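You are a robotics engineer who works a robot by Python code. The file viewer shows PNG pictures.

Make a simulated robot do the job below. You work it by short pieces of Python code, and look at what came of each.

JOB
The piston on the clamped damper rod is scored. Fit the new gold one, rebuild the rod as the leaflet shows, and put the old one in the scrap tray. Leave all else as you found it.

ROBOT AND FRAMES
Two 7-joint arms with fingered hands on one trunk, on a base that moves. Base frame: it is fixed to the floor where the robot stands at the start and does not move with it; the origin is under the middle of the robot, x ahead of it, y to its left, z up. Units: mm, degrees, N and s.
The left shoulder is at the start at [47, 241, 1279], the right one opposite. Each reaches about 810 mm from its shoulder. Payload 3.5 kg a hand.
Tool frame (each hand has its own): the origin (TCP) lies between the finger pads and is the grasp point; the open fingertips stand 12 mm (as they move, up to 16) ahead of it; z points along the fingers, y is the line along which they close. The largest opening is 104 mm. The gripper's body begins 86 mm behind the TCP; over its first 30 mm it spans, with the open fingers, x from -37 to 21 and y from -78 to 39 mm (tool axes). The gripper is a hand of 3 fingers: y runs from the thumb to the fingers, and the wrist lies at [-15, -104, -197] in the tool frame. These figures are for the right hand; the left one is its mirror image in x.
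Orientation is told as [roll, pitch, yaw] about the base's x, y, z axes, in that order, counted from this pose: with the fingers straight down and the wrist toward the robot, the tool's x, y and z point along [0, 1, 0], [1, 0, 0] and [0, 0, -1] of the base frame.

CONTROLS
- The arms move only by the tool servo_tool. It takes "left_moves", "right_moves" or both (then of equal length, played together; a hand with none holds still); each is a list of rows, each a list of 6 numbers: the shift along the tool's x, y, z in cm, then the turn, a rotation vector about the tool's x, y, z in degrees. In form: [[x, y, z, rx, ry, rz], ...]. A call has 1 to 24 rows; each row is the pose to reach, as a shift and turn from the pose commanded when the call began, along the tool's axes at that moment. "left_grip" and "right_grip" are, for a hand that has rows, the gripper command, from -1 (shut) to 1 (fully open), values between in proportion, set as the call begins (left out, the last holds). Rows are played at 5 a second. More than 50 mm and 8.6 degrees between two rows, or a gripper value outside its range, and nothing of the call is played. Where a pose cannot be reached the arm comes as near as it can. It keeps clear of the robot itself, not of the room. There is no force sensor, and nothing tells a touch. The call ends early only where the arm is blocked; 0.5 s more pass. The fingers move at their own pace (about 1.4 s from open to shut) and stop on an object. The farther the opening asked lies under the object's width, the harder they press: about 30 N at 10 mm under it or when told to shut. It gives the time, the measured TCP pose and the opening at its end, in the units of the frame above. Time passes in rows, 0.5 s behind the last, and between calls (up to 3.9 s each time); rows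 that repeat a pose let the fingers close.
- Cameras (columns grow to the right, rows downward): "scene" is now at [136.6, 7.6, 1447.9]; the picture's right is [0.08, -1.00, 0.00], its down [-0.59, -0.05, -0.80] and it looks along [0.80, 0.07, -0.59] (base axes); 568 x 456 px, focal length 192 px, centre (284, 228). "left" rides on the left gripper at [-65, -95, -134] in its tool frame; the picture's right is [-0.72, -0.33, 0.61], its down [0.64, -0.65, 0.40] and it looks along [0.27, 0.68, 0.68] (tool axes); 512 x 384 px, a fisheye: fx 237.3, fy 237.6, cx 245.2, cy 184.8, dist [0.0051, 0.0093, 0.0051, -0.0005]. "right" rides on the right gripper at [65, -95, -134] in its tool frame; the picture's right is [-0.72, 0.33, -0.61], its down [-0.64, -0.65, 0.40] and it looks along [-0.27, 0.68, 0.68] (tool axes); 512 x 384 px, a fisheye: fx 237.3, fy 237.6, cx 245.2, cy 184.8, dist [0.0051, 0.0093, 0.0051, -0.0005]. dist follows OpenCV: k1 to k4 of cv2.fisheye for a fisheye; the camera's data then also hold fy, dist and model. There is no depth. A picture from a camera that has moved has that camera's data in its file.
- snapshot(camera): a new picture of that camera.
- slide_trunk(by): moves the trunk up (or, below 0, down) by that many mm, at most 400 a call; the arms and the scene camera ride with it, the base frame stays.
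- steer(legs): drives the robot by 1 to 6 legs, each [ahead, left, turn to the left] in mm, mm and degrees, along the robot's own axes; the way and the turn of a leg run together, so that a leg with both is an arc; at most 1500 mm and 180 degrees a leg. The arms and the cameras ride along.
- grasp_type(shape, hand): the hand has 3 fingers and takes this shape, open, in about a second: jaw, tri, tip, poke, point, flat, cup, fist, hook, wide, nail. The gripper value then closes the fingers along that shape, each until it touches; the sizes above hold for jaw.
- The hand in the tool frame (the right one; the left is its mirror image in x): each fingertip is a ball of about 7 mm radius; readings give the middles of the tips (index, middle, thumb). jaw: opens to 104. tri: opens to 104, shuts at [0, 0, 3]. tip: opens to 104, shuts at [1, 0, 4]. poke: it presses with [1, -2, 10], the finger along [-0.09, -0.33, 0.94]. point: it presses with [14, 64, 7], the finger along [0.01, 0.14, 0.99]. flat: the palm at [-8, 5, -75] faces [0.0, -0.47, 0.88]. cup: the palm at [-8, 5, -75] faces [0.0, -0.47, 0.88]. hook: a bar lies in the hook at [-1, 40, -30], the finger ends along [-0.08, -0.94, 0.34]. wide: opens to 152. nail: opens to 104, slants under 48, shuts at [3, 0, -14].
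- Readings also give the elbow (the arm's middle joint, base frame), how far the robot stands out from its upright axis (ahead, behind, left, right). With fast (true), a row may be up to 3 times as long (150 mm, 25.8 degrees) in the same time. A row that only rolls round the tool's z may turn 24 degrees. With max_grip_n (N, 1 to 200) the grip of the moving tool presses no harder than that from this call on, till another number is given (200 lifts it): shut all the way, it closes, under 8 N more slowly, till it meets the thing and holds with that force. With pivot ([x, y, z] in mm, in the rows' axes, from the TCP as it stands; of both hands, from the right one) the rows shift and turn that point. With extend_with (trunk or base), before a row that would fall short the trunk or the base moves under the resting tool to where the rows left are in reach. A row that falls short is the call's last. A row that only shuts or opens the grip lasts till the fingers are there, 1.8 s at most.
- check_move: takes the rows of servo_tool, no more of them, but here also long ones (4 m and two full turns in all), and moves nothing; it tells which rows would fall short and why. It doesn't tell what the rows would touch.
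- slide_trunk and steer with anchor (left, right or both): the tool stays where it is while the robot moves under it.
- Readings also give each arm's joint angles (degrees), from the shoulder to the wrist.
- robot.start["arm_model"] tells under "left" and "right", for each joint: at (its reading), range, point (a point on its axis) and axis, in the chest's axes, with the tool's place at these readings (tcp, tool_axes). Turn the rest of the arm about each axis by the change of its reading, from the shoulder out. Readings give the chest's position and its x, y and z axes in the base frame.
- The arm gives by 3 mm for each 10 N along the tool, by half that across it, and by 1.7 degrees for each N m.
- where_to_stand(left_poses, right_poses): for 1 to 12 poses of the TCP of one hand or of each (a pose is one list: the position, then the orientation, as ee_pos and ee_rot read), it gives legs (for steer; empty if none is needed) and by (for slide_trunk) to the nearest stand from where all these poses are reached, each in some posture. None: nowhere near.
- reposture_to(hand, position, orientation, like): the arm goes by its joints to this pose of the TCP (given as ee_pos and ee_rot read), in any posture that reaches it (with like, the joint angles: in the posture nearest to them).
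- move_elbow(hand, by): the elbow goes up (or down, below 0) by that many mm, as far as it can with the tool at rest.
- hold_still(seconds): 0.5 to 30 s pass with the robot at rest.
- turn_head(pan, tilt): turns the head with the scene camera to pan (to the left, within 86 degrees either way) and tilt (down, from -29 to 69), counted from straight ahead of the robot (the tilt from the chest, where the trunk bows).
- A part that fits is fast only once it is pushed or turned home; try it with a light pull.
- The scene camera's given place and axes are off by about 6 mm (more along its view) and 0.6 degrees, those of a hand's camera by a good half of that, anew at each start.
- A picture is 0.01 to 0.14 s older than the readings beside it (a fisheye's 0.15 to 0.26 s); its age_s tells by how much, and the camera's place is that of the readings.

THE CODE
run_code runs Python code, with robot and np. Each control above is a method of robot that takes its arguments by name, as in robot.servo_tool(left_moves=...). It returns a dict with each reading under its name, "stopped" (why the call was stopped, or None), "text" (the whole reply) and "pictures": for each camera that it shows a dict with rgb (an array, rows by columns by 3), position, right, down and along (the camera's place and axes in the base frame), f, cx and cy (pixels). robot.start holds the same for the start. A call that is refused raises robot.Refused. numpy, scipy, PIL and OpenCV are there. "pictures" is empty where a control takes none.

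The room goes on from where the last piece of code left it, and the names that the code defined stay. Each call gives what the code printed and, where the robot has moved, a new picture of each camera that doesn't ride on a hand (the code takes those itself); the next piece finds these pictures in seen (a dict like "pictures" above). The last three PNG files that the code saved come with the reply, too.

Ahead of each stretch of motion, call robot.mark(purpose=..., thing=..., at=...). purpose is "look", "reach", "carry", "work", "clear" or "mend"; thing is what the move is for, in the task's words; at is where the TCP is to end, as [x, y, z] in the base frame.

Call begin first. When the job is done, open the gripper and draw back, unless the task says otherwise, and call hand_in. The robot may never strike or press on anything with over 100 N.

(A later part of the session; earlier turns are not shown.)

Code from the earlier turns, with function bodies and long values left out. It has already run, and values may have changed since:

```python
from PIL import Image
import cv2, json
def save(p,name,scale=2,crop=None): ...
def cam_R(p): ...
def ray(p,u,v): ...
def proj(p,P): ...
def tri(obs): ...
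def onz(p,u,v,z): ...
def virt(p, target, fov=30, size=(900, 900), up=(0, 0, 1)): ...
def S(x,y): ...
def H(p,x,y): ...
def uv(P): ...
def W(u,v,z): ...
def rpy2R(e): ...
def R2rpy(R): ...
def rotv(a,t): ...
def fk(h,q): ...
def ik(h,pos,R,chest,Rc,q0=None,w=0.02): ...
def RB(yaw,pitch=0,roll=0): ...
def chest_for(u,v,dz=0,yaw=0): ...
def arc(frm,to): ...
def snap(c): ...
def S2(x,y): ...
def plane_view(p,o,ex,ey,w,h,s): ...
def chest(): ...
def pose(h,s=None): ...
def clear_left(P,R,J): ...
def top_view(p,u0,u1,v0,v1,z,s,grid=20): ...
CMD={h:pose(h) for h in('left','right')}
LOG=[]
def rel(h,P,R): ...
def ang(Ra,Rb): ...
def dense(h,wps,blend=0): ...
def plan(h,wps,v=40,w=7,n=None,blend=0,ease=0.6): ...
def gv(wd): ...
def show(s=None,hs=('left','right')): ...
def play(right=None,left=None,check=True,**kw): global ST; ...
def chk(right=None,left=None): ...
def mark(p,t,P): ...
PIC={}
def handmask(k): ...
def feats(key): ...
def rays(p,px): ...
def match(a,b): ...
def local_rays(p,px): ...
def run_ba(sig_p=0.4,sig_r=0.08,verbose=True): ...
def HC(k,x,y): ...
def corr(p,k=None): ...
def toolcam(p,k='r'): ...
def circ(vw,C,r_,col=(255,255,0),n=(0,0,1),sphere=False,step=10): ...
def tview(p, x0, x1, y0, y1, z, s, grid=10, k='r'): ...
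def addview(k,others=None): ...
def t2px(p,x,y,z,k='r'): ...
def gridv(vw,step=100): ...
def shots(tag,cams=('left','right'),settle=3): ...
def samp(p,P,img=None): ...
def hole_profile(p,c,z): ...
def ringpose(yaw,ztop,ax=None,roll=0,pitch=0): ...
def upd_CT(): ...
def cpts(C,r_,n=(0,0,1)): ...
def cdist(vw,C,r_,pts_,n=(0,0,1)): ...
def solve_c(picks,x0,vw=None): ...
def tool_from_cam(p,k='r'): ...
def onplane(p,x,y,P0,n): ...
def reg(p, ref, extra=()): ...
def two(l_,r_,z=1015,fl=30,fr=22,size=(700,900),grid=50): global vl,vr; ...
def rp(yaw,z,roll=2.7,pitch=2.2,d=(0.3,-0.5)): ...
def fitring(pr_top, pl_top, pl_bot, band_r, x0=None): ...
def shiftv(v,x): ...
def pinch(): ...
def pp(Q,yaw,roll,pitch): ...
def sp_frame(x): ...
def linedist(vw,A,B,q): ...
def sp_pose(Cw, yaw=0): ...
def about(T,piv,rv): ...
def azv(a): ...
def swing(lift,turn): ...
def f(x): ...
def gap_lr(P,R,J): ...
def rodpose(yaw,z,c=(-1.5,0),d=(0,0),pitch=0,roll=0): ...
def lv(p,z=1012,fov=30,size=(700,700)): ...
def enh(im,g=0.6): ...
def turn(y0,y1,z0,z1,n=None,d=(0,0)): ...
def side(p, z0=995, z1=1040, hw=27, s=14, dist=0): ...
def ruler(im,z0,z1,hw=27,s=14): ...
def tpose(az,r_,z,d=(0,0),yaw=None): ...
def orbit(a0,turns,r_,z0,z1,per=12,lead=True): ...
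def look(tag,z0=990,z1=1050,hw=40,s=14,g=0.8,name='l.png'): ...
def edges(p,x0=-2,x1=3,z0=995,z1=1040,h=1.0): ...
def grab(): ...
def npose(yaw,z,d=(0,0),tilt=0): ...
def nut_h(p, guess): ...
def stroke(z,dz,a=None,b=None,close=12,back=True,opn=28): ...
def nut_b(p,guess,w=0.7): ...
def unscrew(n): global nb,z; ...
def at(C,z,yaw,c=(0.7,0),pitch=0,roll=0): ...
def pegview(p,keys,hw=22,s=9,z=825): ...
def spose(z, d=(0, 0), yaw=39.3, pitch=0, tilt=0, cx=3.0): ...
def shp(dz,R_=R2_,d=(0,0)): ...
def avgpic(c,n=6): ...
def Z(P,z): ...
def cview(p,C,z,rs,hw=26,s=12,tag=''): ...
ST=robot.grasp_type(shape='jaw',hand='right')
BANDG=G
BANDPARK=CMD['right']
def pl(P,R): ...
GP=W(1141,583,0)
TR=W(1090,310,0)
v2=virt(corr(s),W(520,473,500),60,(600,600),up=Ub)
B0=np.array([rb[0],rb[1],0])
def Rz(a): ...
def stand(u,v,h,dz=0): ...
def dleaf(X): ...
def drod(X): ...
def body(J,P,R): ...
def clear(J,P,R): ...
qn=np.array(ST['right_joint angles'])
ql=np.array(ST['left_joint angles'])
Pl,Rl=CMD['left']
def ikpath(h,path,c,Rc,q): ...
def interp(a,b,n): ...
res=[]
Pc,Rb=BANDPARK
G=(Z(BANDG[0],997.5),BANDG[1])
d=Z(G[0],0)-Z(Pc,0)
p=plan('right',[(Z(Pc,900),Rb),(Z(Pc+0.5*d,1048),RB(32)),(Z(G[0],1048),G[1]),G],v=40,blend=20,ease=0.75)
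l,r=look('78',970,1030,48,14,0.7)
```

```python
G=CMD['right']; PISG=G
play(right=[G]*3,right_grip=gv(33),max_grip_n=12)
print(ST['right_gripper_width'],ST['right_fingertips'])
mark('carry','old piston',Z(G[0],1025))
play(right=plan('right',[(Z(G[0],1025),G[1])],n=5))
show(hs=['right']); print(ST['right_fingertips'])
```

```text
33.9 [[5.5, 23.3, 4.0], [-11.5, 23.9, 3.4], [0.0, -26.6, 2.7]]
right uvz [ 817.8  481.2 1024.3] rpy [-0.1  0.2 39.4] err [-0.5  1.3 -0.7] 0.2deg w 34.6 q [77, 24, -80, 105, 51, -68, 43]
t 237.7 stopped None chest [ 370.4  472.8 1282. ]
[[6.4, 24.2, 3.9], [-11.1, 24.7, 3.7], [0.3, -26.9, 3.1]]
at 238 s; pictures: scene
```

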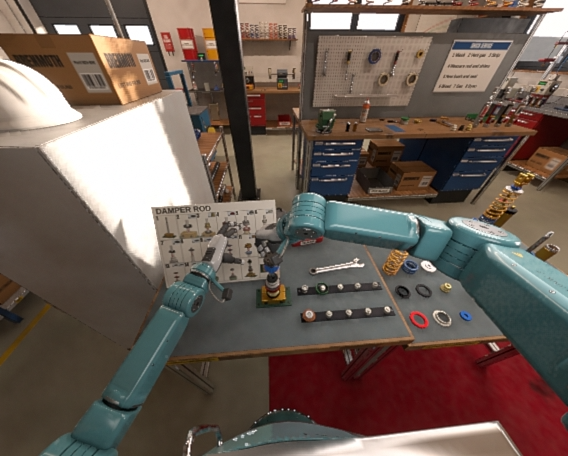

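```python
l,r=look('79',965,1035,48,12,0.7)
Image.fromarray(enh(tview(r,-40,40,-45,45,-2,10,5),0.8)).save('r.png')
```

```text
at 238 s; pictures: l.png, r.png
```

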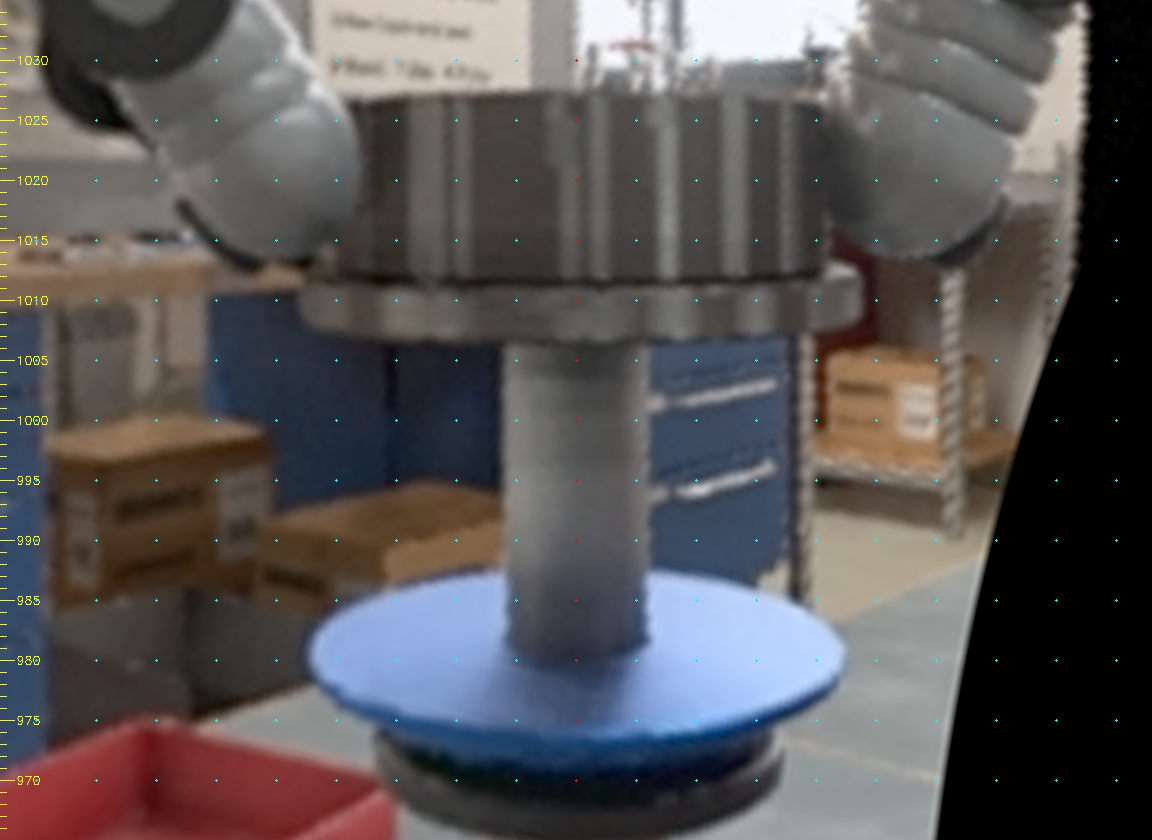

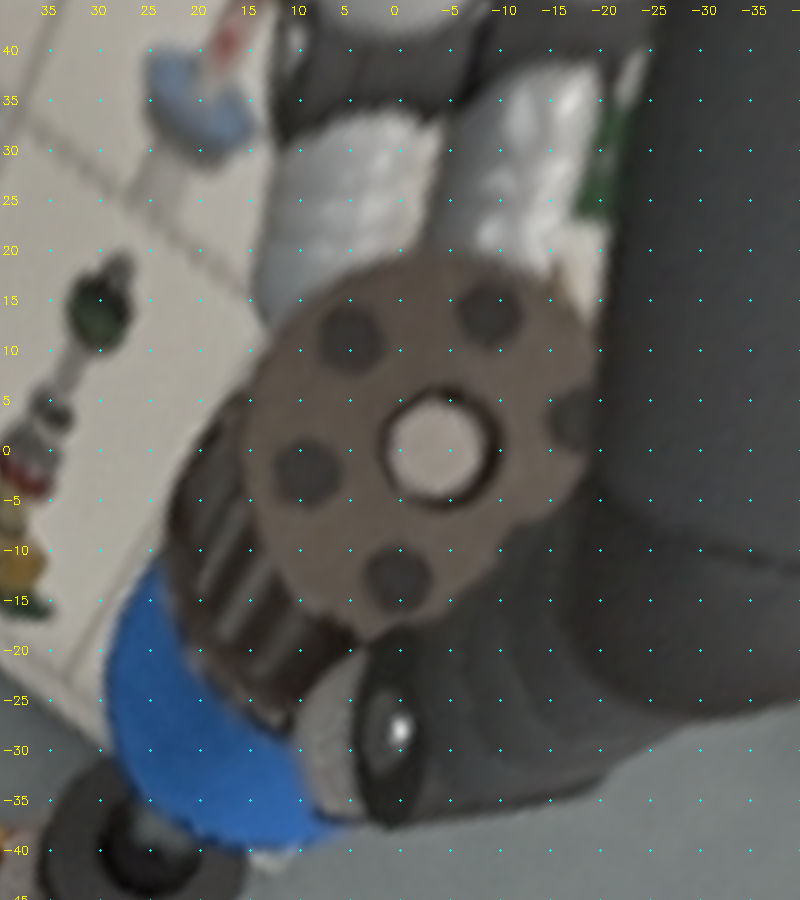

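```python
Pc,Rg=CMD['right']
H1=(W(960,300,925),RB(55))
NS=(497,415,65)
qs=np.array(ST['right_joint angles']); qs,e,_=ik('right',*H1,*chest(),qs); print(qs.round(),e)
ql=np.array(ST['left_joint angles'])
for t in (0.2,0.4,0.6,0.8,1):
    c,Rc=stand(345+(NS[0]-345)*t,473+(NS[1]-473)*t,NS[2]*t)
    qs,e,J=ik('right',*H1,c,Rc,qs); ql,el,Jl=ik('left',*CMD['left'],c,Rc,ql); print(t,qs.round(),round(e,1),uv(J[3]).round(),ql.round(),round(el,1),uv(Jl[3]).round())
mark('carry','old piston',H1[0])
p=plan('right',[(Z(Pc,1056),Rg),(W(860,380,1040),RB(46)),H1],v=34,blend=12,ease=0.8)
print(np.array([uv(x[0]) for x in p]))
play(right=p)
show()
```

```text
[ 65.  25. -60.  52.  83. -57. -42.] 0.042454129255817714
0.2 [ 52.  53. -57.  85.  79. -50. -22.] 0.0 [ 680.   54. 1156.] [ 20.  13. -35.  96.  15. -10.  24.] 0.0 [453. 781. 998.]
0.4 [ 41.  80. -60. 106.  78. -33.  -5.] 0.0 [ 732.   18. 1224.] [ 28.  10. -49.  90.  20.  -7.  25.] 0.0 [ 451.  779. 1012.]
0.6 [ 48. 102. -86. 120.  56. -14.  25.] 0.0 [ 792.   33. 1307.] [ 38.   7. -64.  84.  25.  -3.  28.] 0.0 [ 449.  775. 1032.]
0.8 [  74.  124. -119.  130.   41.  -12.   32.] 0.0 [ 801.   40. 1318.] [ 47.   2. -80.  78.  28.   4.  34.] 0.0 [ 448.  764. 1060.]
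1 [  75.  146. -132.  134.   28.   -6.   36.] 0.0 [ 804.   68. 1340.] [ 55.  -6. -93.  72.  29.  12.  43.] 0.0 [ 448.  742. 1091.]
[[ 818.3  479.9 1034. ]
 [ 818.8  478.8 1050.1]
 [ 826.7  459.7 1052.8]
 [ 836.9  435.5 1048.9]
 [ 848.3  408.  1044.5]
 [ 861.8  379.7 1037.3]
 [ 880.9  363.3 1015.9]
 [ 899.5  348.4  994.5]
 [ 917.   334.4  974.5]
 [ 932.7  321.9  956.4]
 [ 945.5  311.6  941.7]
 [ 955.1  304.   930.7]
 [ 960.   300.   925. ]]
left uvz [907.4 574.9 997.2] rpy [-31.7 -49.    2.8] err [-0.6 -0.1 -0.8] 0.2deg w 103.7 q [12, 16, -21, 101, 12, -12, 25]
right uvz [960.7 299.3 924.9] rpy [-0.2 -0.1 54.7] err [ 0.7 -0.7 -0.1] 0.4deg w 35.5 q [69, 27, -70, 52, 91, -52, -41]
t 240.8 stopped None chest [ 370.5  472.5 1281.7]
at 241 s; pictures: scene
```

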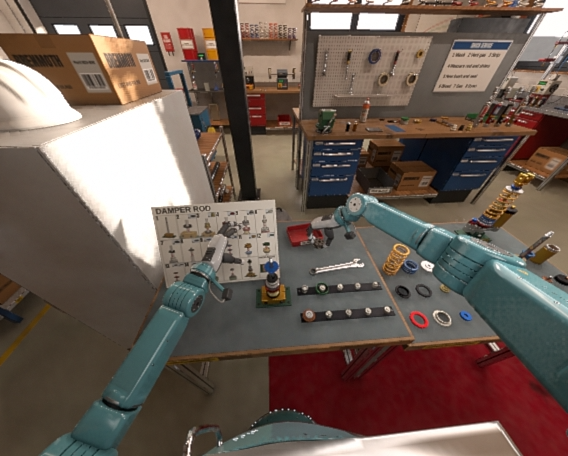

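```python
def base_uv():
    rb=ST['robot x, y, heading']; return (*uv(np.array([rb[0],rb[1],0]))[:2],rb[2]+30.2)
HOME=base_uv(); LCMD0=CMD['left']; print(HOME)
leg=arc(HOME,(497,415,5)); print(leg)
mark('carry','old piston',W(1125,296,925))
ST=robot.steer(legs=[leg],anchor='left'); LOG.append(ST)
print(ST['text'])
print(base_uv(),uv(pose('left')[0]),uv(pose('right')[0]))
```

```text
(np.float64(345.1769674385276), np.float64(471.2979006424086), 0.0)
[149.2702111338005, -62.8866978507113, 5.0]
clock: 245.3
left_ee_pos: [1072.3, 39.9, 996.3]
left_ee_rot: [-31.9, -49.0, -27.4]
left_gripper_width: 103.7
left_shape: jaw
left_fingertips: [[-5.9, 57.2, 2.8], [11.3, 59.2, 4.2], [-0.2, -59.7, 2.4]]
left_joint angles: [-13.7, 26.6, -16.5, 124.4, 13.5, -7.2, 25.6]
left_elbow: [785.1, 447.3, 1012.2]
right_ee_pos: [1122.3, -309.3, 923.4]
right_ee_rot: [-0.3, -0.1, 29.4]
right_gripper_width: 34.0
right_shape: jaw
right_fingertips: [[5.3, 24.1, 2.8], [-12.0, 23.7, 3.6], [-0.1, -26.7, 2.9]]
right_joint angles: [69.2, 26.8, -70.5, 52.6, 90.9, -51.7, -40.7]
right_elbow: [762.2, -339.9, 1170.2]
trunk travel left (down, up): [-376.0, 378.0]
robot x, y, heading: [641.6, 108.8, -25.2]
stands out: [669.0, 240.0, 437.0, 423.0]
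chest position: [661.3, 97.2, 1281.9]
chest axes: [[0.9026, -0.424, -0.0751], [0.4252, 0.9051, 0.0001], [0.0679, -0.032, 0.9972]]
head pan, tilt: [-5.1, 42.0]
(np.float64(499.79014274012746), np.float64(416.77069621052186), 5.0) [906.7 573.9 996.3] [1125.6  297.2  923.4]
at 245 s; pictures: scene
```

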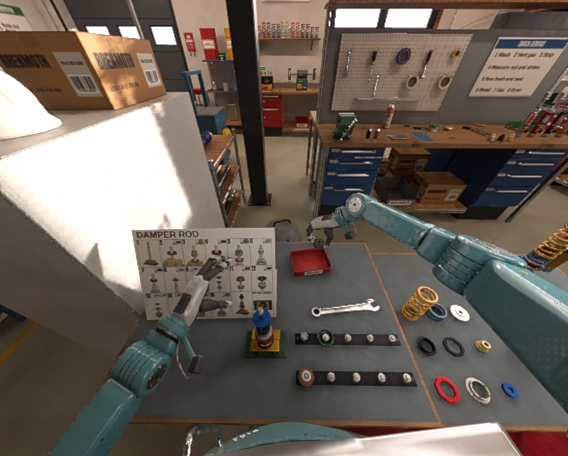

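```python
def resync(hs=('left','right')):
    for h in hs: CMD[h]=pose(h)
# the commanded pose rides with the base
Rr=Rz(5.0); rbn=ST['robot x, y, heading']; Bn=np.array([rbn[0],rbn[1],0])
CMD['right']=(Bn+Rr@(CMD['right'][0]-B0),Rr@CMD['right'][1]); show()
l,r=shots('80',settle=0); s=snap('scene'); s['cam']='s'; s['st']=ST; PIC['80s']=s
Image.fromarray(cv2.resize(enh(r['rgb'],0.8),None,fx=2,fy=2,interpolation=cv2.INTER_CUBIC)).save('raw.png')
Image.fromarray(np.hstack([top_view(corr(r),1020,1180,220,400,830,4,20),top_view(corr(s),1020,1180,220,400,830,4,20)])).save('t.png')
Image.fromarray(top_view(corr(r),1060,1220,440,660,803,4,20)).save('g.png'); print(uv(corr(r)['position']))
```

```text
left uvz [906.7 573.9 996.3] rpy [-31.9 -49.    2.8] err [-1.3 -1.1 -1.7] 0.1deg w 103.7 q [-14, 27, -16, 124, 14, -7, 26]
right uvz [1125.6  297.2  923.4] rpy [-0.3 -0.1 59.6] err [-1.6 -2.5 -1.6] 0.5deg w 34.0 q [69, 27, -70, 53, 91, -52, -41]
t 245.3 stopped None chest [ 522.7  416.7 1281.9]
[1021.3  246.5 1059. ]
at 245 s; pictures: raw.png, t.png, g.png
```

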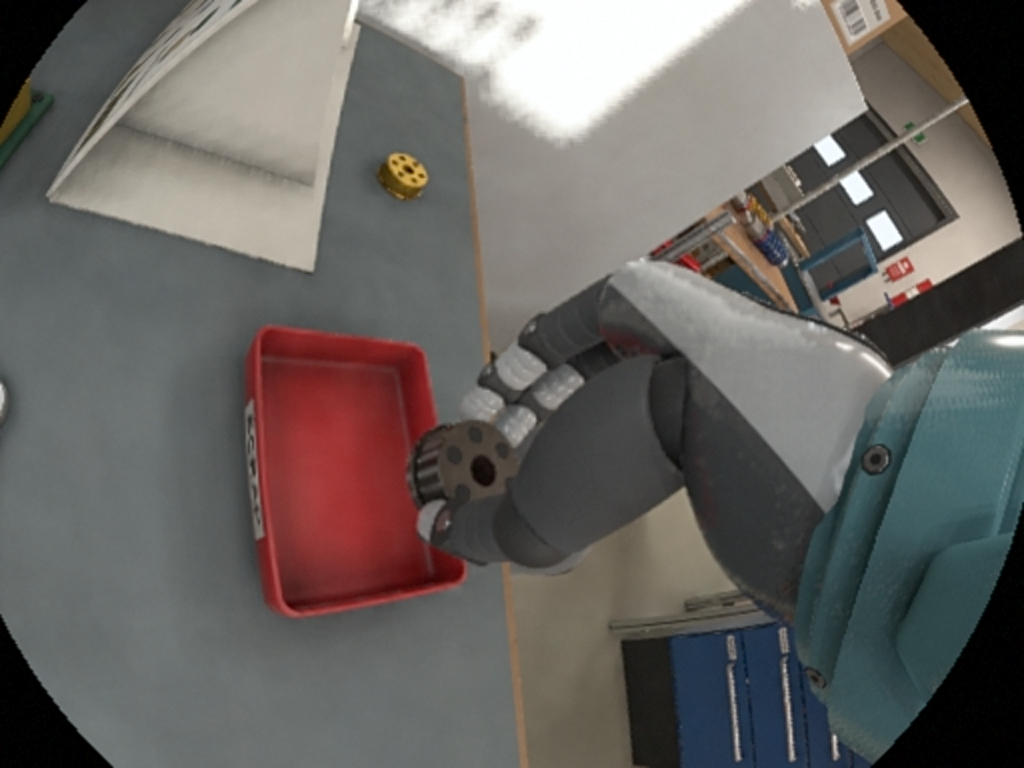

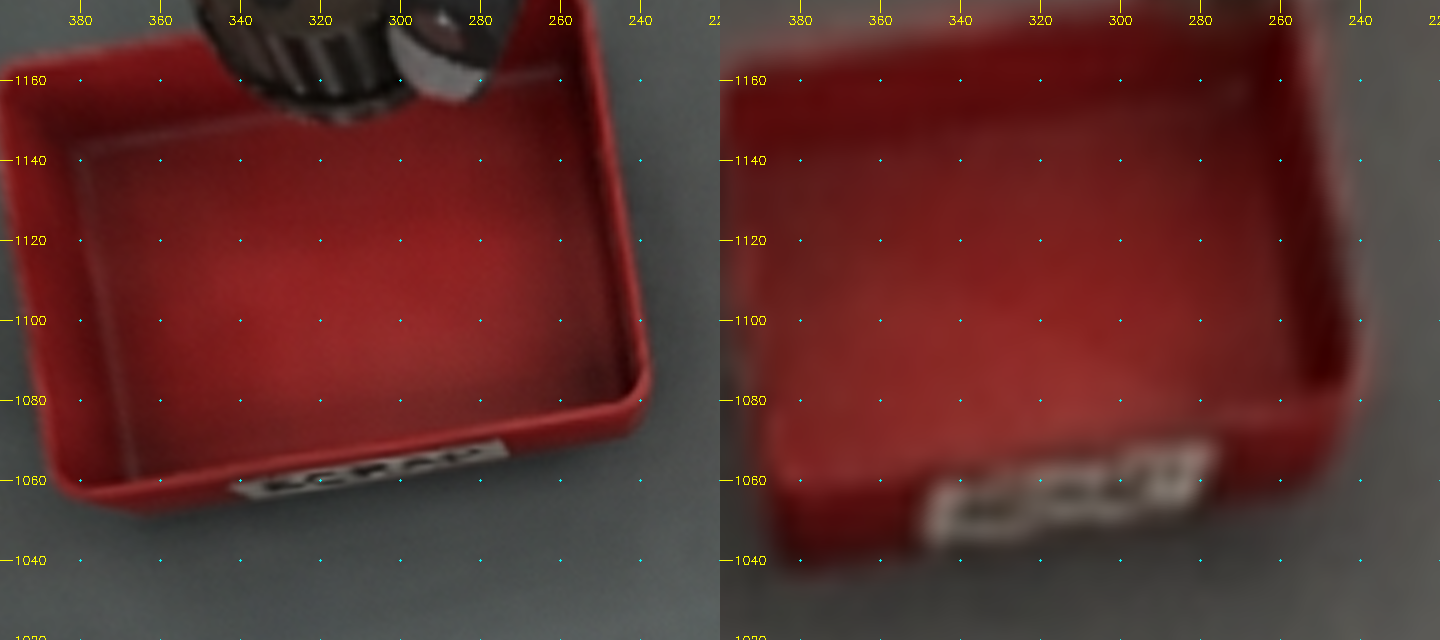

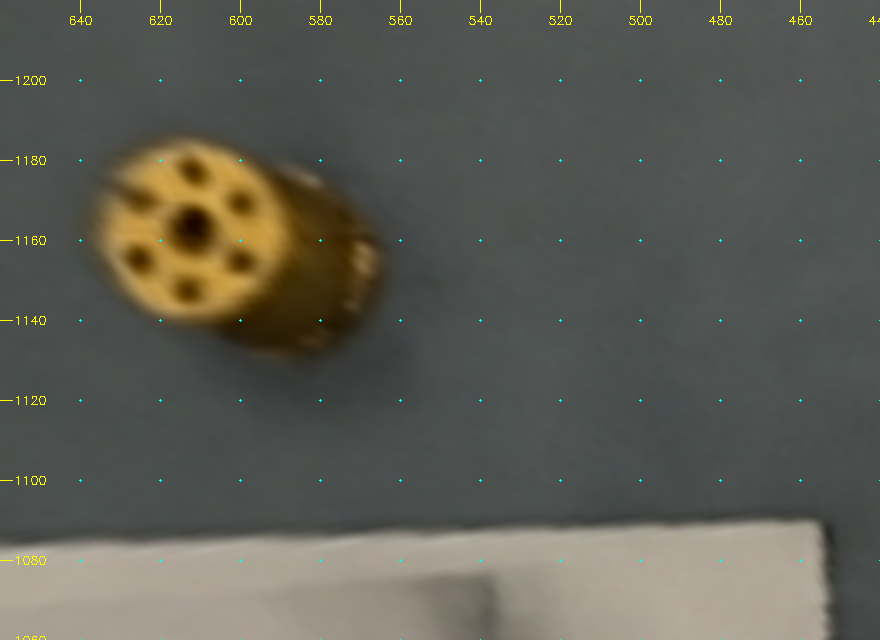

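```python
Pm=(pose('right')[0]+tool_from_cam(r)[0])/2; print(uv(Pm),uv(tool_from_cam(r)[0]),uv(tool_from_cam(l)[0]))
CMD['right']=(Z(Pm,924.3),RB(60))
GP=W(1154,589,0)
for (u,v,yaw) in((1112,312,78),(1105,305,72),(1100,300,65)):
    T=(W(u,v,820.5),RB(yaw)); print(u,v,yaw,ik('right',*T,*chest(),ST['right_joint angles'])[:2])
    chk(right=plan('right',[(Z(T[0],870),T[1]),T],n=6))
```

```text
[1124.4  296.8  922.7] [1123.3  296.3  922. ] [ 909.9  584.3 1001.2]
1112 312 78 (array([ 65.4,   6.4, -61.3,  11.4, 100.8, -56.3, -88.8]), np.float64(13.997857621928704))
right hand would fall short: row 5, 6 (row 5: the arm is stretched; short by 29.0 mm and 0.0 degrees; the last pose is in reach with the trunk moved by -100.0 mm; with extend_with the robot looks for a place from which the rows are in reach)
right fingertips at the last pose, as now bent (base frame): [[1130.0, -270.0, 817.0], [1144.0, -280.0, 816.0], [1101.0, -310.0, 817.0]]
1105 305 72 (array([ 64.9,   7.2, -61.1,  11.8, 100.8, -55. , -84.3]), np.float64(2.4247443900507966))
right hand would fall short: row 6 (row 6: the arm is stretched; short by 7.0 mm and 0.0 degrees; the last pose is in reach with the trunk moved by -100.0 mm; with extend_with the robot looks for a place from which the rows are in reach)
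right fingertips at the last pose, as now bent (base frame): [[1123.0, -273.0, 817.0], [1135.0, -285.0, 816.0], [1090.0, -311.0, 817.0]]
1100 300 65 (array([ 60.2,  17.9, -66.4,  35. ,  96.5, -47.8, -63.4]), np.float64(0.020560602654484266))
every row is in reach
right fingertips at the last pose, as now bent (base frame): [[1118.0, -277.0, 817.0], [1129.0, -290.0, 816.0], [1081.0, -310.0, 817.0]]
at 245 s; pictures: scene
```

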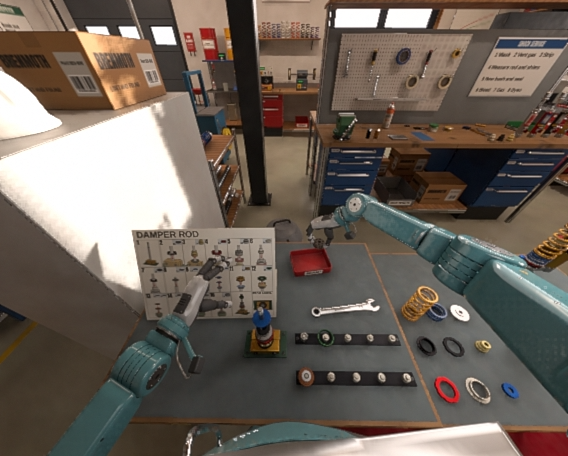

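```python
bu=base_uv()
for hh in (58,65):
    qs=np.array(ST['right_joint angles']); ql=np.array(ST['left_joint angles'])
    for t in (0.25,0.5,0.75,1):
        c,Rc=stand(bu[0],bu[1],5+(hh-5)*t)
        qs,e,J=ik('right',*CMD['right'],c,Rc,qs); ql,el,Jl=ik('left',*CMD['left'],c,Rc,ql); print(t,qs.round(),round(e,1),uv(J[3]).round(),ql.round(),round(el,1),uv(Jl[3]).round())
    A=CMD['right']; T=(W(1121,318,820.5),RB(85)); U=(W(1121,318,860),RB(85)); Bp=(W(1160,450,855),RB(100)); Cp=(Z(GP,845),RB(100)); Dp=(Z(GP,817),RB(100))
    path=interp(A,T,3)+[U]+interp(U,Bp,3)+interp(Bp,Cp,3)+[Dp]
    for (q,e,J),p_ in zip(ikpath('right',path,c,Rc,qs),path): print(uv(p_[0]).round(),q.round(),round(e,1),uv(J[3]).round(),clear(J,*p_).round())
```

```text
0.25 [ 62.  53. -69.  76.  90. -46. -29.] 0.0 [ 857.   48. 1178.] [  4.  26. -34. 116.  17. -10.  25.] 0.0 [ 452.  780. 1000.]
0.5 [ 54.  76. -71.  90.  96. -35. -25.] 0.0 [ 882.   35. 1222.] [ 21.  22. -52. 106.  23.  -8.  25.] 0.0 [ 451.  778. 1008.]
0.75 [ 52.  98. -85.  98. 118. -19. -38.] 0.0 [ 909.   60. 1288.] [ 37.  14. -69.  94.  28.  -3.  28.] 0.0 [ 449.  773. 1032.]
1 [  77.  117. -114.  101.  132.  -18.  -56.] 0.0 [ 904.   85. 1302.] [ 50.   2. -86.  80.  31.   6.  35.] 0.0 [ 448.  760. 1068.]
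[1123.  304.  890.] [  91.  114. -127.   94.  136.  -24.  -70.] 0.0 [ 915.   92. 1268.] [225. 210. 180. 166. 144. 201. 183.]
[1122.  311.  855.] [ 107.  110. -143.   86.  141.  -29.  -84.] 0.0 [ 928.  107. 1238.] [225. 209. 183. 171. 147. 208. 191.]
[1121.  318.  820.] [  97.  100. -146.   83.  163.  -27. -104.] 17.0 [ 963.  142. 1253.] [225. 195. 174. 178. 152. 216. 201.]
[1121.  318.  860.] [  94.  103. -137.   83.  158.  -32. -100.] 0.0 [ 952.  128. 1258.] [225. 206. 179. 166. 135. 205. 197.]
[1134.  362.  858.] [  95.   95. -139.   79.  162.  -33. -102.] 0.0 [ 979.  164. 1257.] [225. 174. 150. 143. 123. 181. 165.]
[1147.  406.  857.] [  66.   87. -109.   74.  163.  -36. -102.] 0.1 [ 999.  200. 1249.] [222. 147. 129. 131. 123. 165. 137.]
[1160.  450.  855.] [  68.   79. -109.   65.  160.  -41. -100.] 0.0 [1011.  237. 1233.] [214. 123. 120. 128. 132. 161. 117.]
[1158.  496.  852.] [  71.   73. -110.   64.  157.  -39.  -95.] 0.0 [1017.  265. 1225.] [187.  92. 105. 116. 132. 152.  84.]
[1156.  543.  848.] [  73.   67. -111.   60.  156.  -38.  -90.] 0.0 [1021.  298. 1217.] [157.  65.  97. 114. 132. 151.  63.]
[1154.  589.  845.] [  74.   59. -112.   55.  156.  -38.  -87.] 0.0 [1020.  336. 1207.] [124.  43.  95. 114. 132. 151.  59.]
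[1154.  589.  817.] [  68.   55. -108.   47.  159.  -39.  -92.] 0.0 [1013.  350. 1184.] [ 99.  26. 103. 127. 146. 165.  73.]
0.25 [ 61.  56. -69.  78.  91. -45. -28.] 0.0 [ 860.   44. 1182.] [  7.  26. -36. 115.  18. -10.  24.] 0.0 [ 452.  780. 1000.]
0.5 [ 52.  82. -73.  92. 100. -31. -26.] 0.0 [ 889.   38. 1240.] [ 26.  20. -56. 103.  24.  -7.  25.] 0.0 [ 450.  777. 1013.]
0.75 [  65.  105. -100.  100.  126.  -17.  -46.] 0.0 [ 911.   71. 1299.] [ 42.  10. -76.  89.  29.   0.  30.] 0.0 [ 448.  770. 1045.]
1 [  84.  129. -120.  101.  133.  -22.  -61.] 0.0 [ 891.   98. 1296.] [ 55.  -6. -93.  73.  31.  11.  42.] 0.0 [ 448.  744. 1089.]
[1123.  304.  890.] [  95.  126. -129.   93.  133.  -28.  -72.] 0.0 [ 901.  104. 1259.] [210. 210. 180. 166. 144. 201. 183.]
[1122.  311.  855.] [ 107.  124. -138.   85.  134.  -35.  -83.] 0.0 [ 911.  117. 1225.] [210. 209. 183. 171. 147. 208. 191.]
[1121.  318.  820.] [ 125.  126. -146.   76.  124.  -45.  -88.] 0.0 [ 909.  132. 1174.] [206. 210. 188. 178. 152. 216. 201.]
[1121.  318.  860.] [ 116.  127. -136.   83.  122.  -47.  -82.] 0.0 [ 904.  119. 1198.] [209. 206. 179. 166. 135. 205. 197.]
[1134.  362.  858.] [ 122.  120. -143.   80.  123.  -47.  -82.] 0.0 [ 935.  145. 1195.] [207. 174. 150. 143. 123. 181. 165.]
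[1147.  406.  857.] [ 102.   98. -146.   76.  162.  -37. -104.] 0.1 [ 997.  208. 1251.] [208. 146. 129. 131. 123. 165. 137.]
[1160.  450.  855.] [ 101.   90. -146.   74.  163.  -36. -103.] 10.1 [1016.  246. 1257.] [205. 117. 109. 119. 132. 161. 117.]
[1158.  496.  852.] [  60.   83. -102.   68.  163.  -37. -100.] 0.1 [1024.  275. 1238.] [188.  92. 105. 116. 132. 152.  84.]
[1156.  543.  848.] [  64.   78. -103.   66.  158.  -35.  -93.] 0.0 [1029.  302. 1227.] [161.  68.  97. 114. 132. 151.  63.]
[1154.  589.  845.] [  67.   72. -105.   62.  155.  -35.  -88.] 0.0 [1031.  335. 1216.] [131.  49.  95. 114. 132. 151.  59.]
[1154.  589.  817.] [  61.   67. -102.   56.  160.  -35.  -94.] 0.0 [1026.  349. 1196.] [107.  34. 103. 127. 146. 165.  73.]
at 245 s; pictures: none, as the robot has not moved
```

```python
leg=arc(base_uv(),(496,420,65)); print(leg)
mark('carry','old piston',CMD['right'][0])
ST=robot.steer(legs=[leg],anchor='both'); LOG.append(ST)
print(ST['text'])
print(base_uv()); show(); print(uv(np.array(ST['right_elbow'])),uv(np.array(ST['left_elbow'])))
```

```text
[-1.3115632162463797, 5.046683097303806, 59.99999999999999]
clock: 251.5
left_ee_pos: [1072.3, 39.8, 996.0]
left_ee_rot: [-31.6, -49.1, -27.3]
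left_gripper_width: 103.7
left_shape: jaw
left_fingertips: [[-5.9, 57.2, 2.8], [11.3, 59.2, 4.2], [-0.2, -59.7, 2.4]]
left_joint angles: [31.8, 16.2, -63.4, 96.8, 25.7, -4.3, 26.0]
left_elbow: [777.8, 441.9, 1022.6]
right_ee_pos: [1122.3, -309.1, 923.2]
right_ee_rot: [-0.1, -0.2, 29.4]
right_gripper_width: 34.2
right_shape: jaw
right_fingertips: [[5.6, 23.5, 3.5], [-10.8, 25.2, 3.8], [0.6, -26.3, 3.2]]
right_joint angles: [40.4, 90.5, -67.6, 94.8, 108.7, -23.7, -31.0]
right_elbow: [800.0, -406.3, 1269.4]
trunk travel left (down, up): [-375.0, 379.0]
robot x, y, heading: [635.7, 110.7, 10.4]
stands out: [470.0, 240.0, 367.0, 610.0]
chest position: [662.7, 116.7, 1282.5]
chest axes: [[0.9815, 0.1761, -0.0752], [-0.1766, 0.9843, 0.0001], [0.074, 0.0132, 0.9972]]
head pan, tilt: [-5.1, 42.0]
cut short: leg 1
(np.float64(493.7351835100032), np.float64(415.4450006491155), 40.6)
left uvz [906.7 573.8 996. ] rpy [-31.6 -49.1   2.9] err [-1.3 -1.2 -2. ] 0.3deg w 103.7 q [32, 16, -63, 97, 26, -4, 26]
right uvz [1125.5  297.4  923.2] rpy [-0.1 -0.2 59.6] err [ 1.   0.6 -1.1] 0.5deg w 34.2 q [40, 90, -68, 95, 109, -24, -31]
t 251.5 stopped None chest [ 514.1  434.2 1282.5]
[ 895.8   51.3 1269.4] [ 449.9  773.2 1022.6]
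at 252 s; pictures: scene
```

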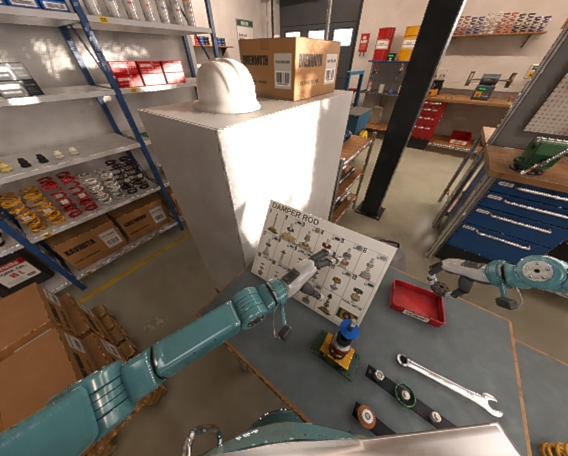

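```python
l,r=shots('81',settle=0)
Pm=(pose('right')[0]+tool_from_cam(r)[0])/2; print(uv(Pm),uv(tool_from_cam(r)[0]))
CMD['right']=(Z(Pm,924.0),RB(59.7))
Image.fromarray(top_view(corr(r),1030,1210,220,420,830,4,20)).save('t.png')
T=(W(1120,318,820.5),RB(80))
p=plan('right',[(Z(T[0],870),T[1]),(Z(T[0],832),T[1])],v=28,w=7,ease=0.7)+[(Z(T[0],825),T[1]),(Z(T[0],821.5),T[1])]
print(len(p)); chk(right=p)
for (q,e,J),p_ in zip(ikpath('right',p,*chest(),ST['right_joint angles']),p): print(uv(p_[0]).round(),q.round(),round(e,1),uv(J[3]).round())
```

```text
[1124.4  296.9  922.5] [1123.3  296.5  921.9]
8
every row is in reach
right fingertips at the last pose, as now bent (base frame): [[1140.0, -268.0, 817.0], [1154.0, -277.0, 817.0], [1113.0, -309.0, 818.0]]
[1124.  300.  916.] [ 40.  89. -67.  93. 113. -25. -38.] 0.0 [ 902.   53. 1260.]
[1123.  306.  902.] [ 39.  86. -67.  89. 119. -28. -49.] 0.0 [ 907.   61. 1247.]
[1121.  312.  884.] [ 38.  81. -65.  84. 124. -32. -61.] 0.0 [ 913.   71. 1229.]
[1120.  318.  866.] [ 37.  77. -64.  78. 126. -36. -70.] 0.0 [ 918.   83. 1211.]
[1120.  318.  844.] [ 36.  74. -64.  75. 128. -35. -73.] 0.0 [ 919.   91. 1197.]
[1120.  318.  832.] [ 35.  73. -64.  72. 129. -35. -75.] 0.0 [ 919.   95. 1189.]
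[1120.  318.  825.] [ 34.  72. -63.  71. 129. -35. -76.] 0.0 [ 919.   98. 1184.]
[1120.  318.  822.] [ 34.  71. -63.  70. 129. -35. -77.] 0.0 [ 919.   99. 1181.]
at 252 s; pictures: scene, t.png
```

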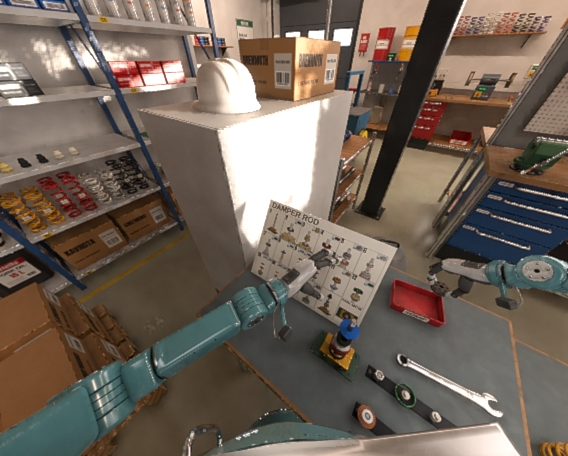

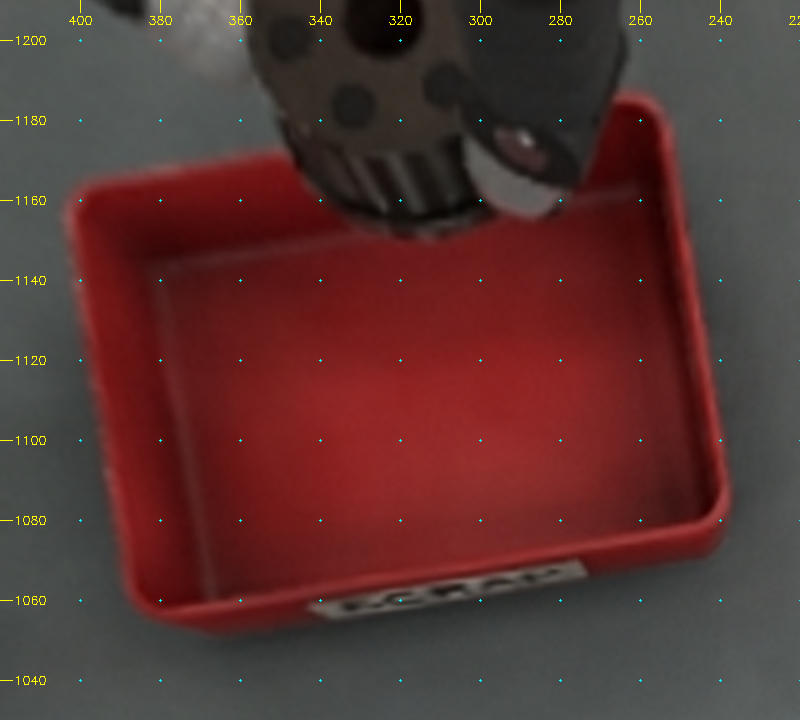

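```python
p[-1]=(Z(T[0],821.0),T[1])
mark('carry','old piston',p[-1][0])
play(right=p); show(hs=['right'])
Pc,Rt=CMD['right']
if not ST['stopped']:
    U=(W(1140,385,872),RB(92))
    mark('clear','old piston',U[0])
    play(right=[CMD['right']]*2+plan('right',[(Z(Pc,866),Rt),U],v=24,blend=10,ease=0.9),right_grip=gv(60))
    show(hs=['right']); print(uv(np.array(ST['right_elbow'])))
```

```text
right uvz [1121.7  318.1  822.1] rpy [-0.3  0.  79.6] err [1.7 0.1 1.1] 0.5deg w 33.1 q [34, 72, -63, 71, 129, -34, -77]
t 253.6 stopped None chest [ 513.9  434.2 1282.5]
right uvz [1143.1  385.   872.3] rpy [-0.1 -0.1 91.9] err [ 3.1 -0.   0.3] 0.2deg w 59.6 q [49, 64, -65, 65, 119, -50, -74]
t 256.8 stopped None chest [ 514.   434.3 1282.6]
[ 942.8  144.1 1181.2]
at 257 s; pictures: scene
```

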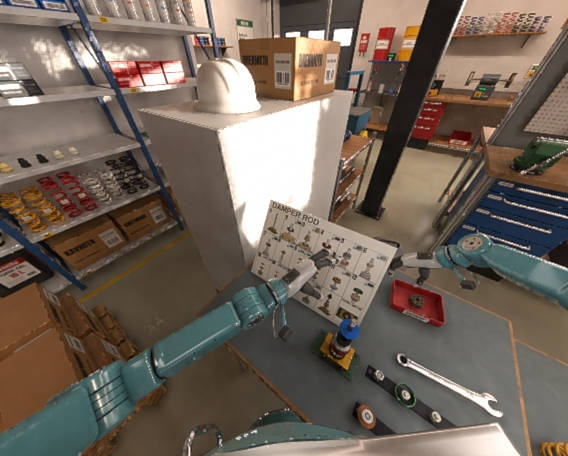

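```python
l,r=shots('82',settle=0); s=snap('scene'); s['cam']='s'; s['st']=ST; PIC['82s']=s
Image.fromarray(cv2.resize(enh(r['rgb'],0.8),None,fx=2,fy=2,interpolation=cv2.INTER_CUBIC)).save('raw.png')
Image.fromarray(np.hstack([cview(corr(r),GP,818.3,[20.5,6.3],hw=40,s=8),cview(corr(r),GP,800.5,[23.3],hw=40,s=8)])).save('g.png'); print(uv(corr(r)['position']))
v=virt(corr(s),W(1042,452,960),50,(900,900)); im=v['rgb'].copy()
for X in (W(1042,452,1068),W(890,452,800),W(1042,857,1068)):
    x,y=np.ravel(proj(v,X)); cv2.drawMarker(im,(int(x),int(y)),(255,0,0),0,14,1)
Image.fromarray(im).save('s.png')
```

```text
[1080.1  287.3 1007.7]
at 257 s; pictures: raw.png, g.png, s.png
```

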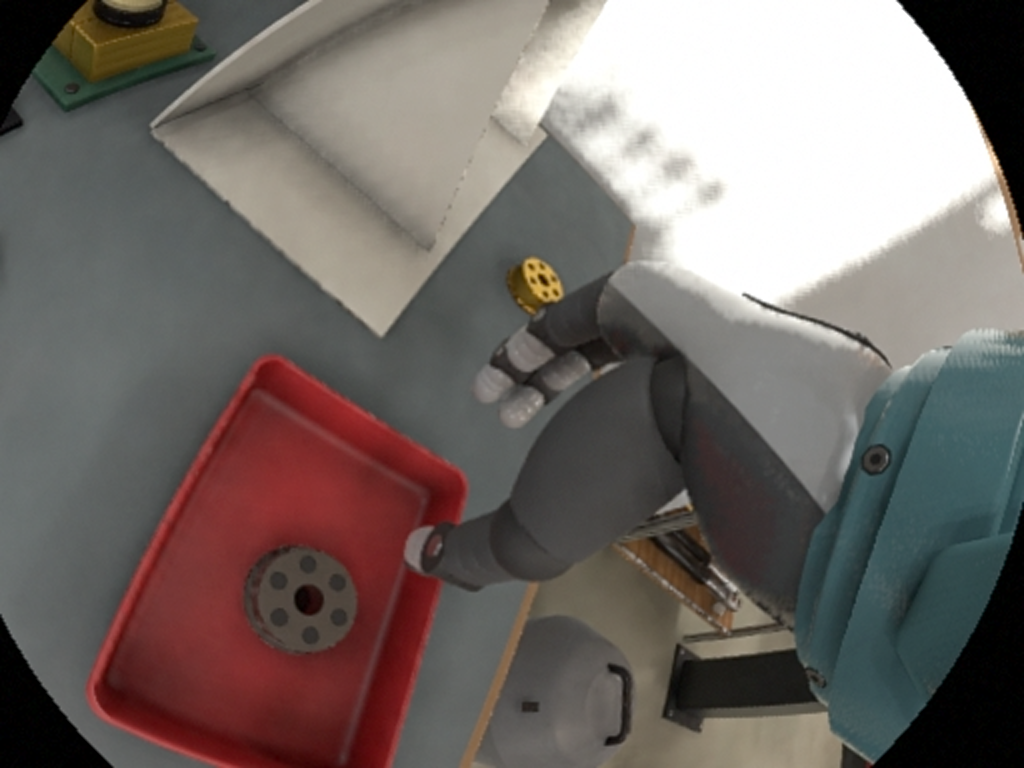

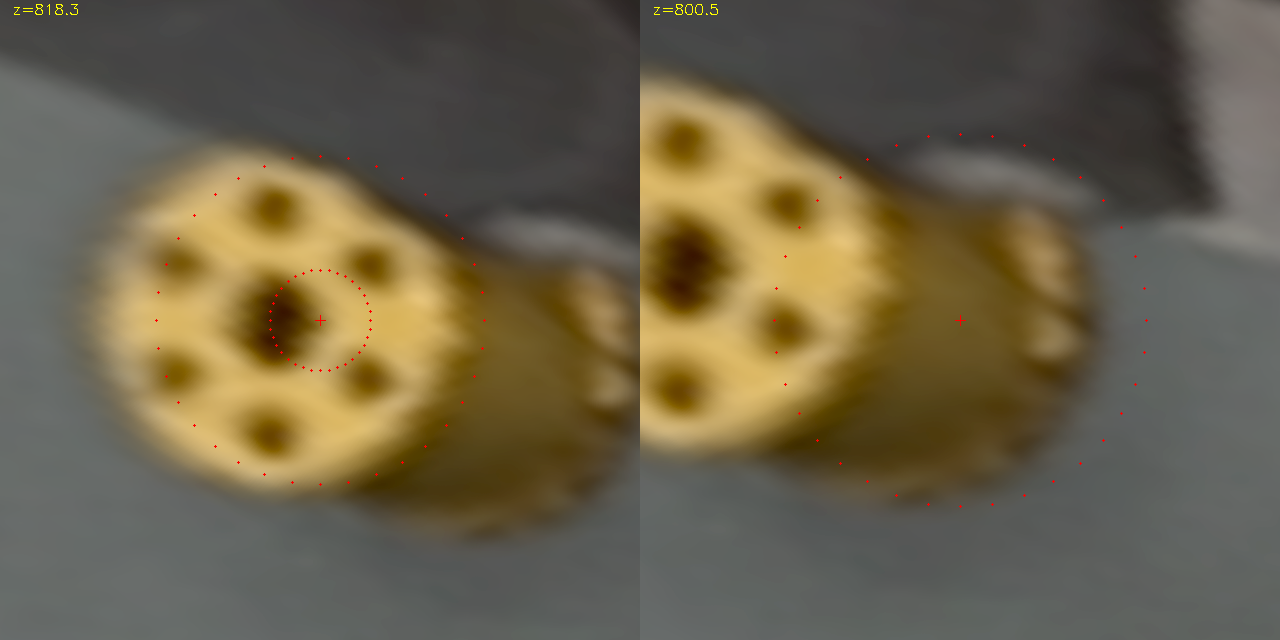

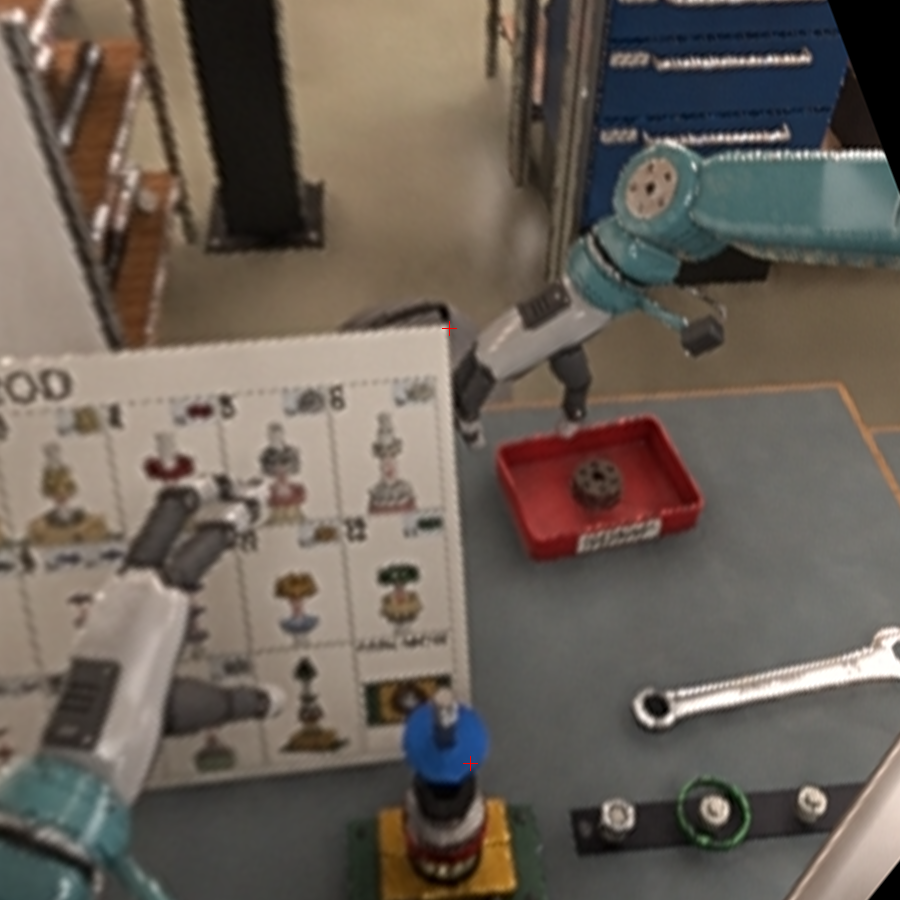

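```python
GP=W(1154,593,0); bu=base_uv()
CMD['right']=(CMD['right'][0]+W(1.5,0,0),CMD['right'][1])
for (uu,vv,hh) in ((494,415,55),(500,415,62),(500,415,68),(505,430,68),(505,430,74)):
    qs=np.array(ST['right_joint angles']); ql=np.array(ST['left_joint angles'])
    for t in (0.33,0.66,1):
        c,Rc=stand(bu[0]+(uu-bu[0])*t,bu[1]+(vv-bu[1])*t,bu[2]+(hh-bu[2])*t)
        qs,e,J=ik('right',*CMD['right'],c,Rc,qs); ql,el,Jl=ik('left',*CMD['left'],c,Rc,ql)
    print((uu,vv,hh),qs.round(),round(e,1),uv(J[3]).round(),ql.round(),round(el,1))
    for yaw in (88,98):
        Cp=(Z(GP,850),RB(yaw)); Dp=(Z(GP,816),RB(yaw))
        path=interp(CMD['right'],Cp,5)+[Dp]
        for (q,e,J),p_ in list(zip(ikpath('right',path,c,Rc,qs),path))[-2:]: print('   ',yaw,uv(p_[0]).round(),q.round(),round(e,1),uv(J[3]).round(),uv(J[5]).round(),clear(J,*p_).round())
```

```text
(494, 415, 55) [ 30.  87. -67.  76. 151. -37. -92.] 0.0 [ 977.  166. 1247.] [ 48.   4. -83.  82.  32.   5.  33.] 0.0
    88 [1154.  593.  850.] [ 56.  58. -75.  58. 115. -37. -55.] 0.0 [ 998.  301. 1171.] [1165.  488. 1047.] [130.  26.  73.  98. 137. 139.  37.]
    88 [1154.  593.  816.] [ 53.  53. -72.  50. 119. -37. -63.] 0.0 [ 989.  318. 1149.] [1165.  488. 1013.] [107.  12.  83. 115. 154. 156.  54.]
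    98 [1154.  593.  850.] [ 57.  54. -72.  49. 121. -47. -71.] 0.0 [ 996.  320. 1164.] [1183.  492. 1047.] [112.  27.  91. 109. 131. 147.  53.]
    98 [1154.  593.  816.] [ 54.  48. -70.  39. 123. -48. -79.] 0.0 [ 985.  343. 1143.] [1183.  492. 1013.] [ 86.   7. 100. 126. 148. 164.  70.]
(500, 415, 62) [  79.   98. -124.   80.  163.  -34. -102.] 0.1 [ 989.  183. 1268.] [ 54.  -2. -91.  76.  32.   9.  38.] 0.0
    88 [1154.  593.  850.] [  82.   68. -124.   68.  160.  -22.  -77.] 0.0 [1031.  329. 1234.] [1165.  488. 1047.] [149.  43.  73.  98. 137. 139.  37.]
    88 [1154.  593.  816.] [  70.   65. -114.   61.  163.  -23.  -83.] 0.0 [1026.  339. 1205.] [1165.  488. 1013.] [120.  27.  83. 115. 154. 156.  54.]
    98 [1154.  593.  850.] [  79.   66. -121.   61.  163.  -32.  -89.] 0.0 [1030.  340. 1226.] [1183.  492. 1047.] [136.  50.  91. 109. 131. 147.  53.]
    98 [1154.  593.  816.] [  67.   62. -110.   53.  163.  -34.  -92.] 0.0 [1023.  351. 1194.] [1183.  492. 1013.] [105.  30. 100. 126. 148. 164.  70.]
(500, 415, 68) [  86.  107. -131.   81.  163.  -36. -105.] 0.0 [ 986.  193. 1269.] [ 57.  -9. -97.  69.  32.  14.  43.] 0.0
    88 [1154.  593.  850.] [  81.   78. -124.   73.  163.  -20.  -82.] 0.0 [1037.  334. 1243.] [1165.  488. 1047.] [153.  46.  73.  98. 137. 139.  37.]
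    88 [1154.  593.  816.] [  59.   74. -103.   66.  163.  -22.  -85.] 0.0 [1032.  341. 1211.] [1165.  488. 1013.] [123.  30.  83. 115. 154. 156.  54.]
    98 [1154.  593.  850.] [ 51.  77. -85.  66. 146. -33. -81.] 0.0 [1032.  327. 1215.] [1183.  492. 1047.] [135.  49.  91. 109. 131. 147.  53.]
    98 [1154.  593.  816.] [ 46.  72. -83.  59. 151. -34. -87.] 0.0 [1027.  342. 1191.] [1183.  492. 1013.] [107.  32. 100. 126. 148. 164.  70.]
(505, 430, 68) [  86.  109. -132.   81.  163.  -37. -106.] 0.0 [ 984.  200. 1271.] [ 55.  -8. -96.  72.  32.  11.  40.] 0.0
    88 [1154.  593.  850.] [  80.   81. -124.   76.  162.  -20.  -83.] 0.0 [1040.  335. 1245.] [1165.  488. 1047.] [154.  47.  73.  98. 137. 139.  37.]
    88 [1154.  593.  816.] [  56.   77. -100.   69.  163.  -21.  -87.] 0.0 [1037.  343. 1214.] [1165.  488. 1013.] [125.  32.  83. 115. 154. 156.  54.]
    98 [1154.  593.  850.] [  72.   79. -113.   70.  161.  -30.  -91.] 0.0 [1040.  342. 1236.] [1183.  492. 1047.] [142.  54.  91. 109. 131. 147.  53.]
    98 [1154.  593.  816.] [ 55.  74. -98.  63. 163. -31. -95.] 0.0 [1036.  353. 1206.] [1183.  492. 1013.] [112.  37. 100. 126. 148. 164.  70.]
(505, 430, 74) [  89.  118. -135.   80.  163.  -39. -109.] 0.0 [ 978.  213. 1271.] [  58.  -15. -102.   66.   31.   16.   46.] 0.0
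    88 [1154.  593.  850.] [ 101.   90. -146.   80.  163.  -18.  -85.] 5.1 [1042.  343. 1257.] [1162.  491. 1052.] [160.  48.  69.  94. 137. 139.  37.]
    88 [1154.  593.  816.] [  7.  82. -51.  72. 163. -20. -89.] 0.2 [1037.  347. 1218.] [1166.  488. 1013.] [125.  33.  83. 115. 154. 156.  54.]
    98 [1154.  593.  850.] [ 23.  87. -66.  73. 163. -30. -94.] 0.4 [1042.  349. 1242.] [1184.  492. 1047.] [144.  56.  91. 109. 131. 147.  53.]
    98 [1154.  593.  816.] [ 19.  81. -62.  66. 163. -31. -97.] 0.0 [1038.  358. 1211.] [1184.  492. 1013.] [113.  38. 100. 126. 148. 164.  70.]
at 257 s; pictures: none, as the robot has not moved
```

```python
for s_ in LOG[-4:]:
    if 'cut short' in s_['text']: print({k:v for k,v in s_.items() if k not in('pictures','text')})
print([ (round(s_['clock'],1),s_['stopped']) for s_ in LOG if s_['stopped']])
# stays in the stored picture, to see how far out they stand
p=corr(PIC['46r']); v1=virt(p,W(345,473,700),55,(1000,1000)); im=enh(v1['rgb'],0.7).copy()
for du,dv in((70,140),(70,-140),(-70,140),(-70,-140)):
    for z in (700,800,900):
        x,y=np.ravel(proj(v1,W(345+du,472+dv,z))); cv2.circle(im,(int(x),int(y)),3,(255,255,0) if du>0 else (255,0,255),-1)
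Image.fromarray(im).save('raw.png')
```

```text
{'stopped': None, 'clock': 251.5, 'left_ee_pos': [1072.3, 39.8, 996.0], 'left_ee_rot': [-31.6, -49.1, -27.3], 'left_gripper_width': 103.7, 'left_shape': 'jaw', 'left_fingertips': [[-5.9, 57.2, 2.8], [11.3, 59.2, 4.2], [-0.2, -59.7, 2.4]], 'left_joint angles': [31.8, 16.2, -63.4, 96.8, 25.7, -4.3, 26.0], 'left_elbow': [777.8, 441.9, 1022.6], 'right_ee_pos': [1122.3, -309.1, 923.2], 'right_ee_rot': [-0.1, -0.2, 29.4], 'right_gripper_width': 34.2, 'right_shape': 'jaw', 'right_fingertips': [[5.6, 23.5, 3.5], [-10.8, 25.2, 3.8], [0.6, -26.3, 3.2]], 'right_joint angles': [40.4, 90.5, -67.6, 94.8, 108.7, -23.7, -31.0], 'right_elbow': [800.0, -406.3, 1269.4], 'trunk travel left (down, up)': [-375.0, 379.0], 'robot x, y, heading': [635.7, 110.7, 10.4], 'stands out': [470.0, 240.0, 367.0, 610.0], 'chest position': [662.7, 116.7, 1282.5], 'chest axes': [[0.9815, 0.1761, -0.0752], [-0.1766, 0.9843, 0.0001], [0.074, 0.0132, 0.9972]], 'head pan, tilt': [-5.1, 42.0], 'cut short': 'leg 1'}
[]
at 257 s; pictures: raw.png
```

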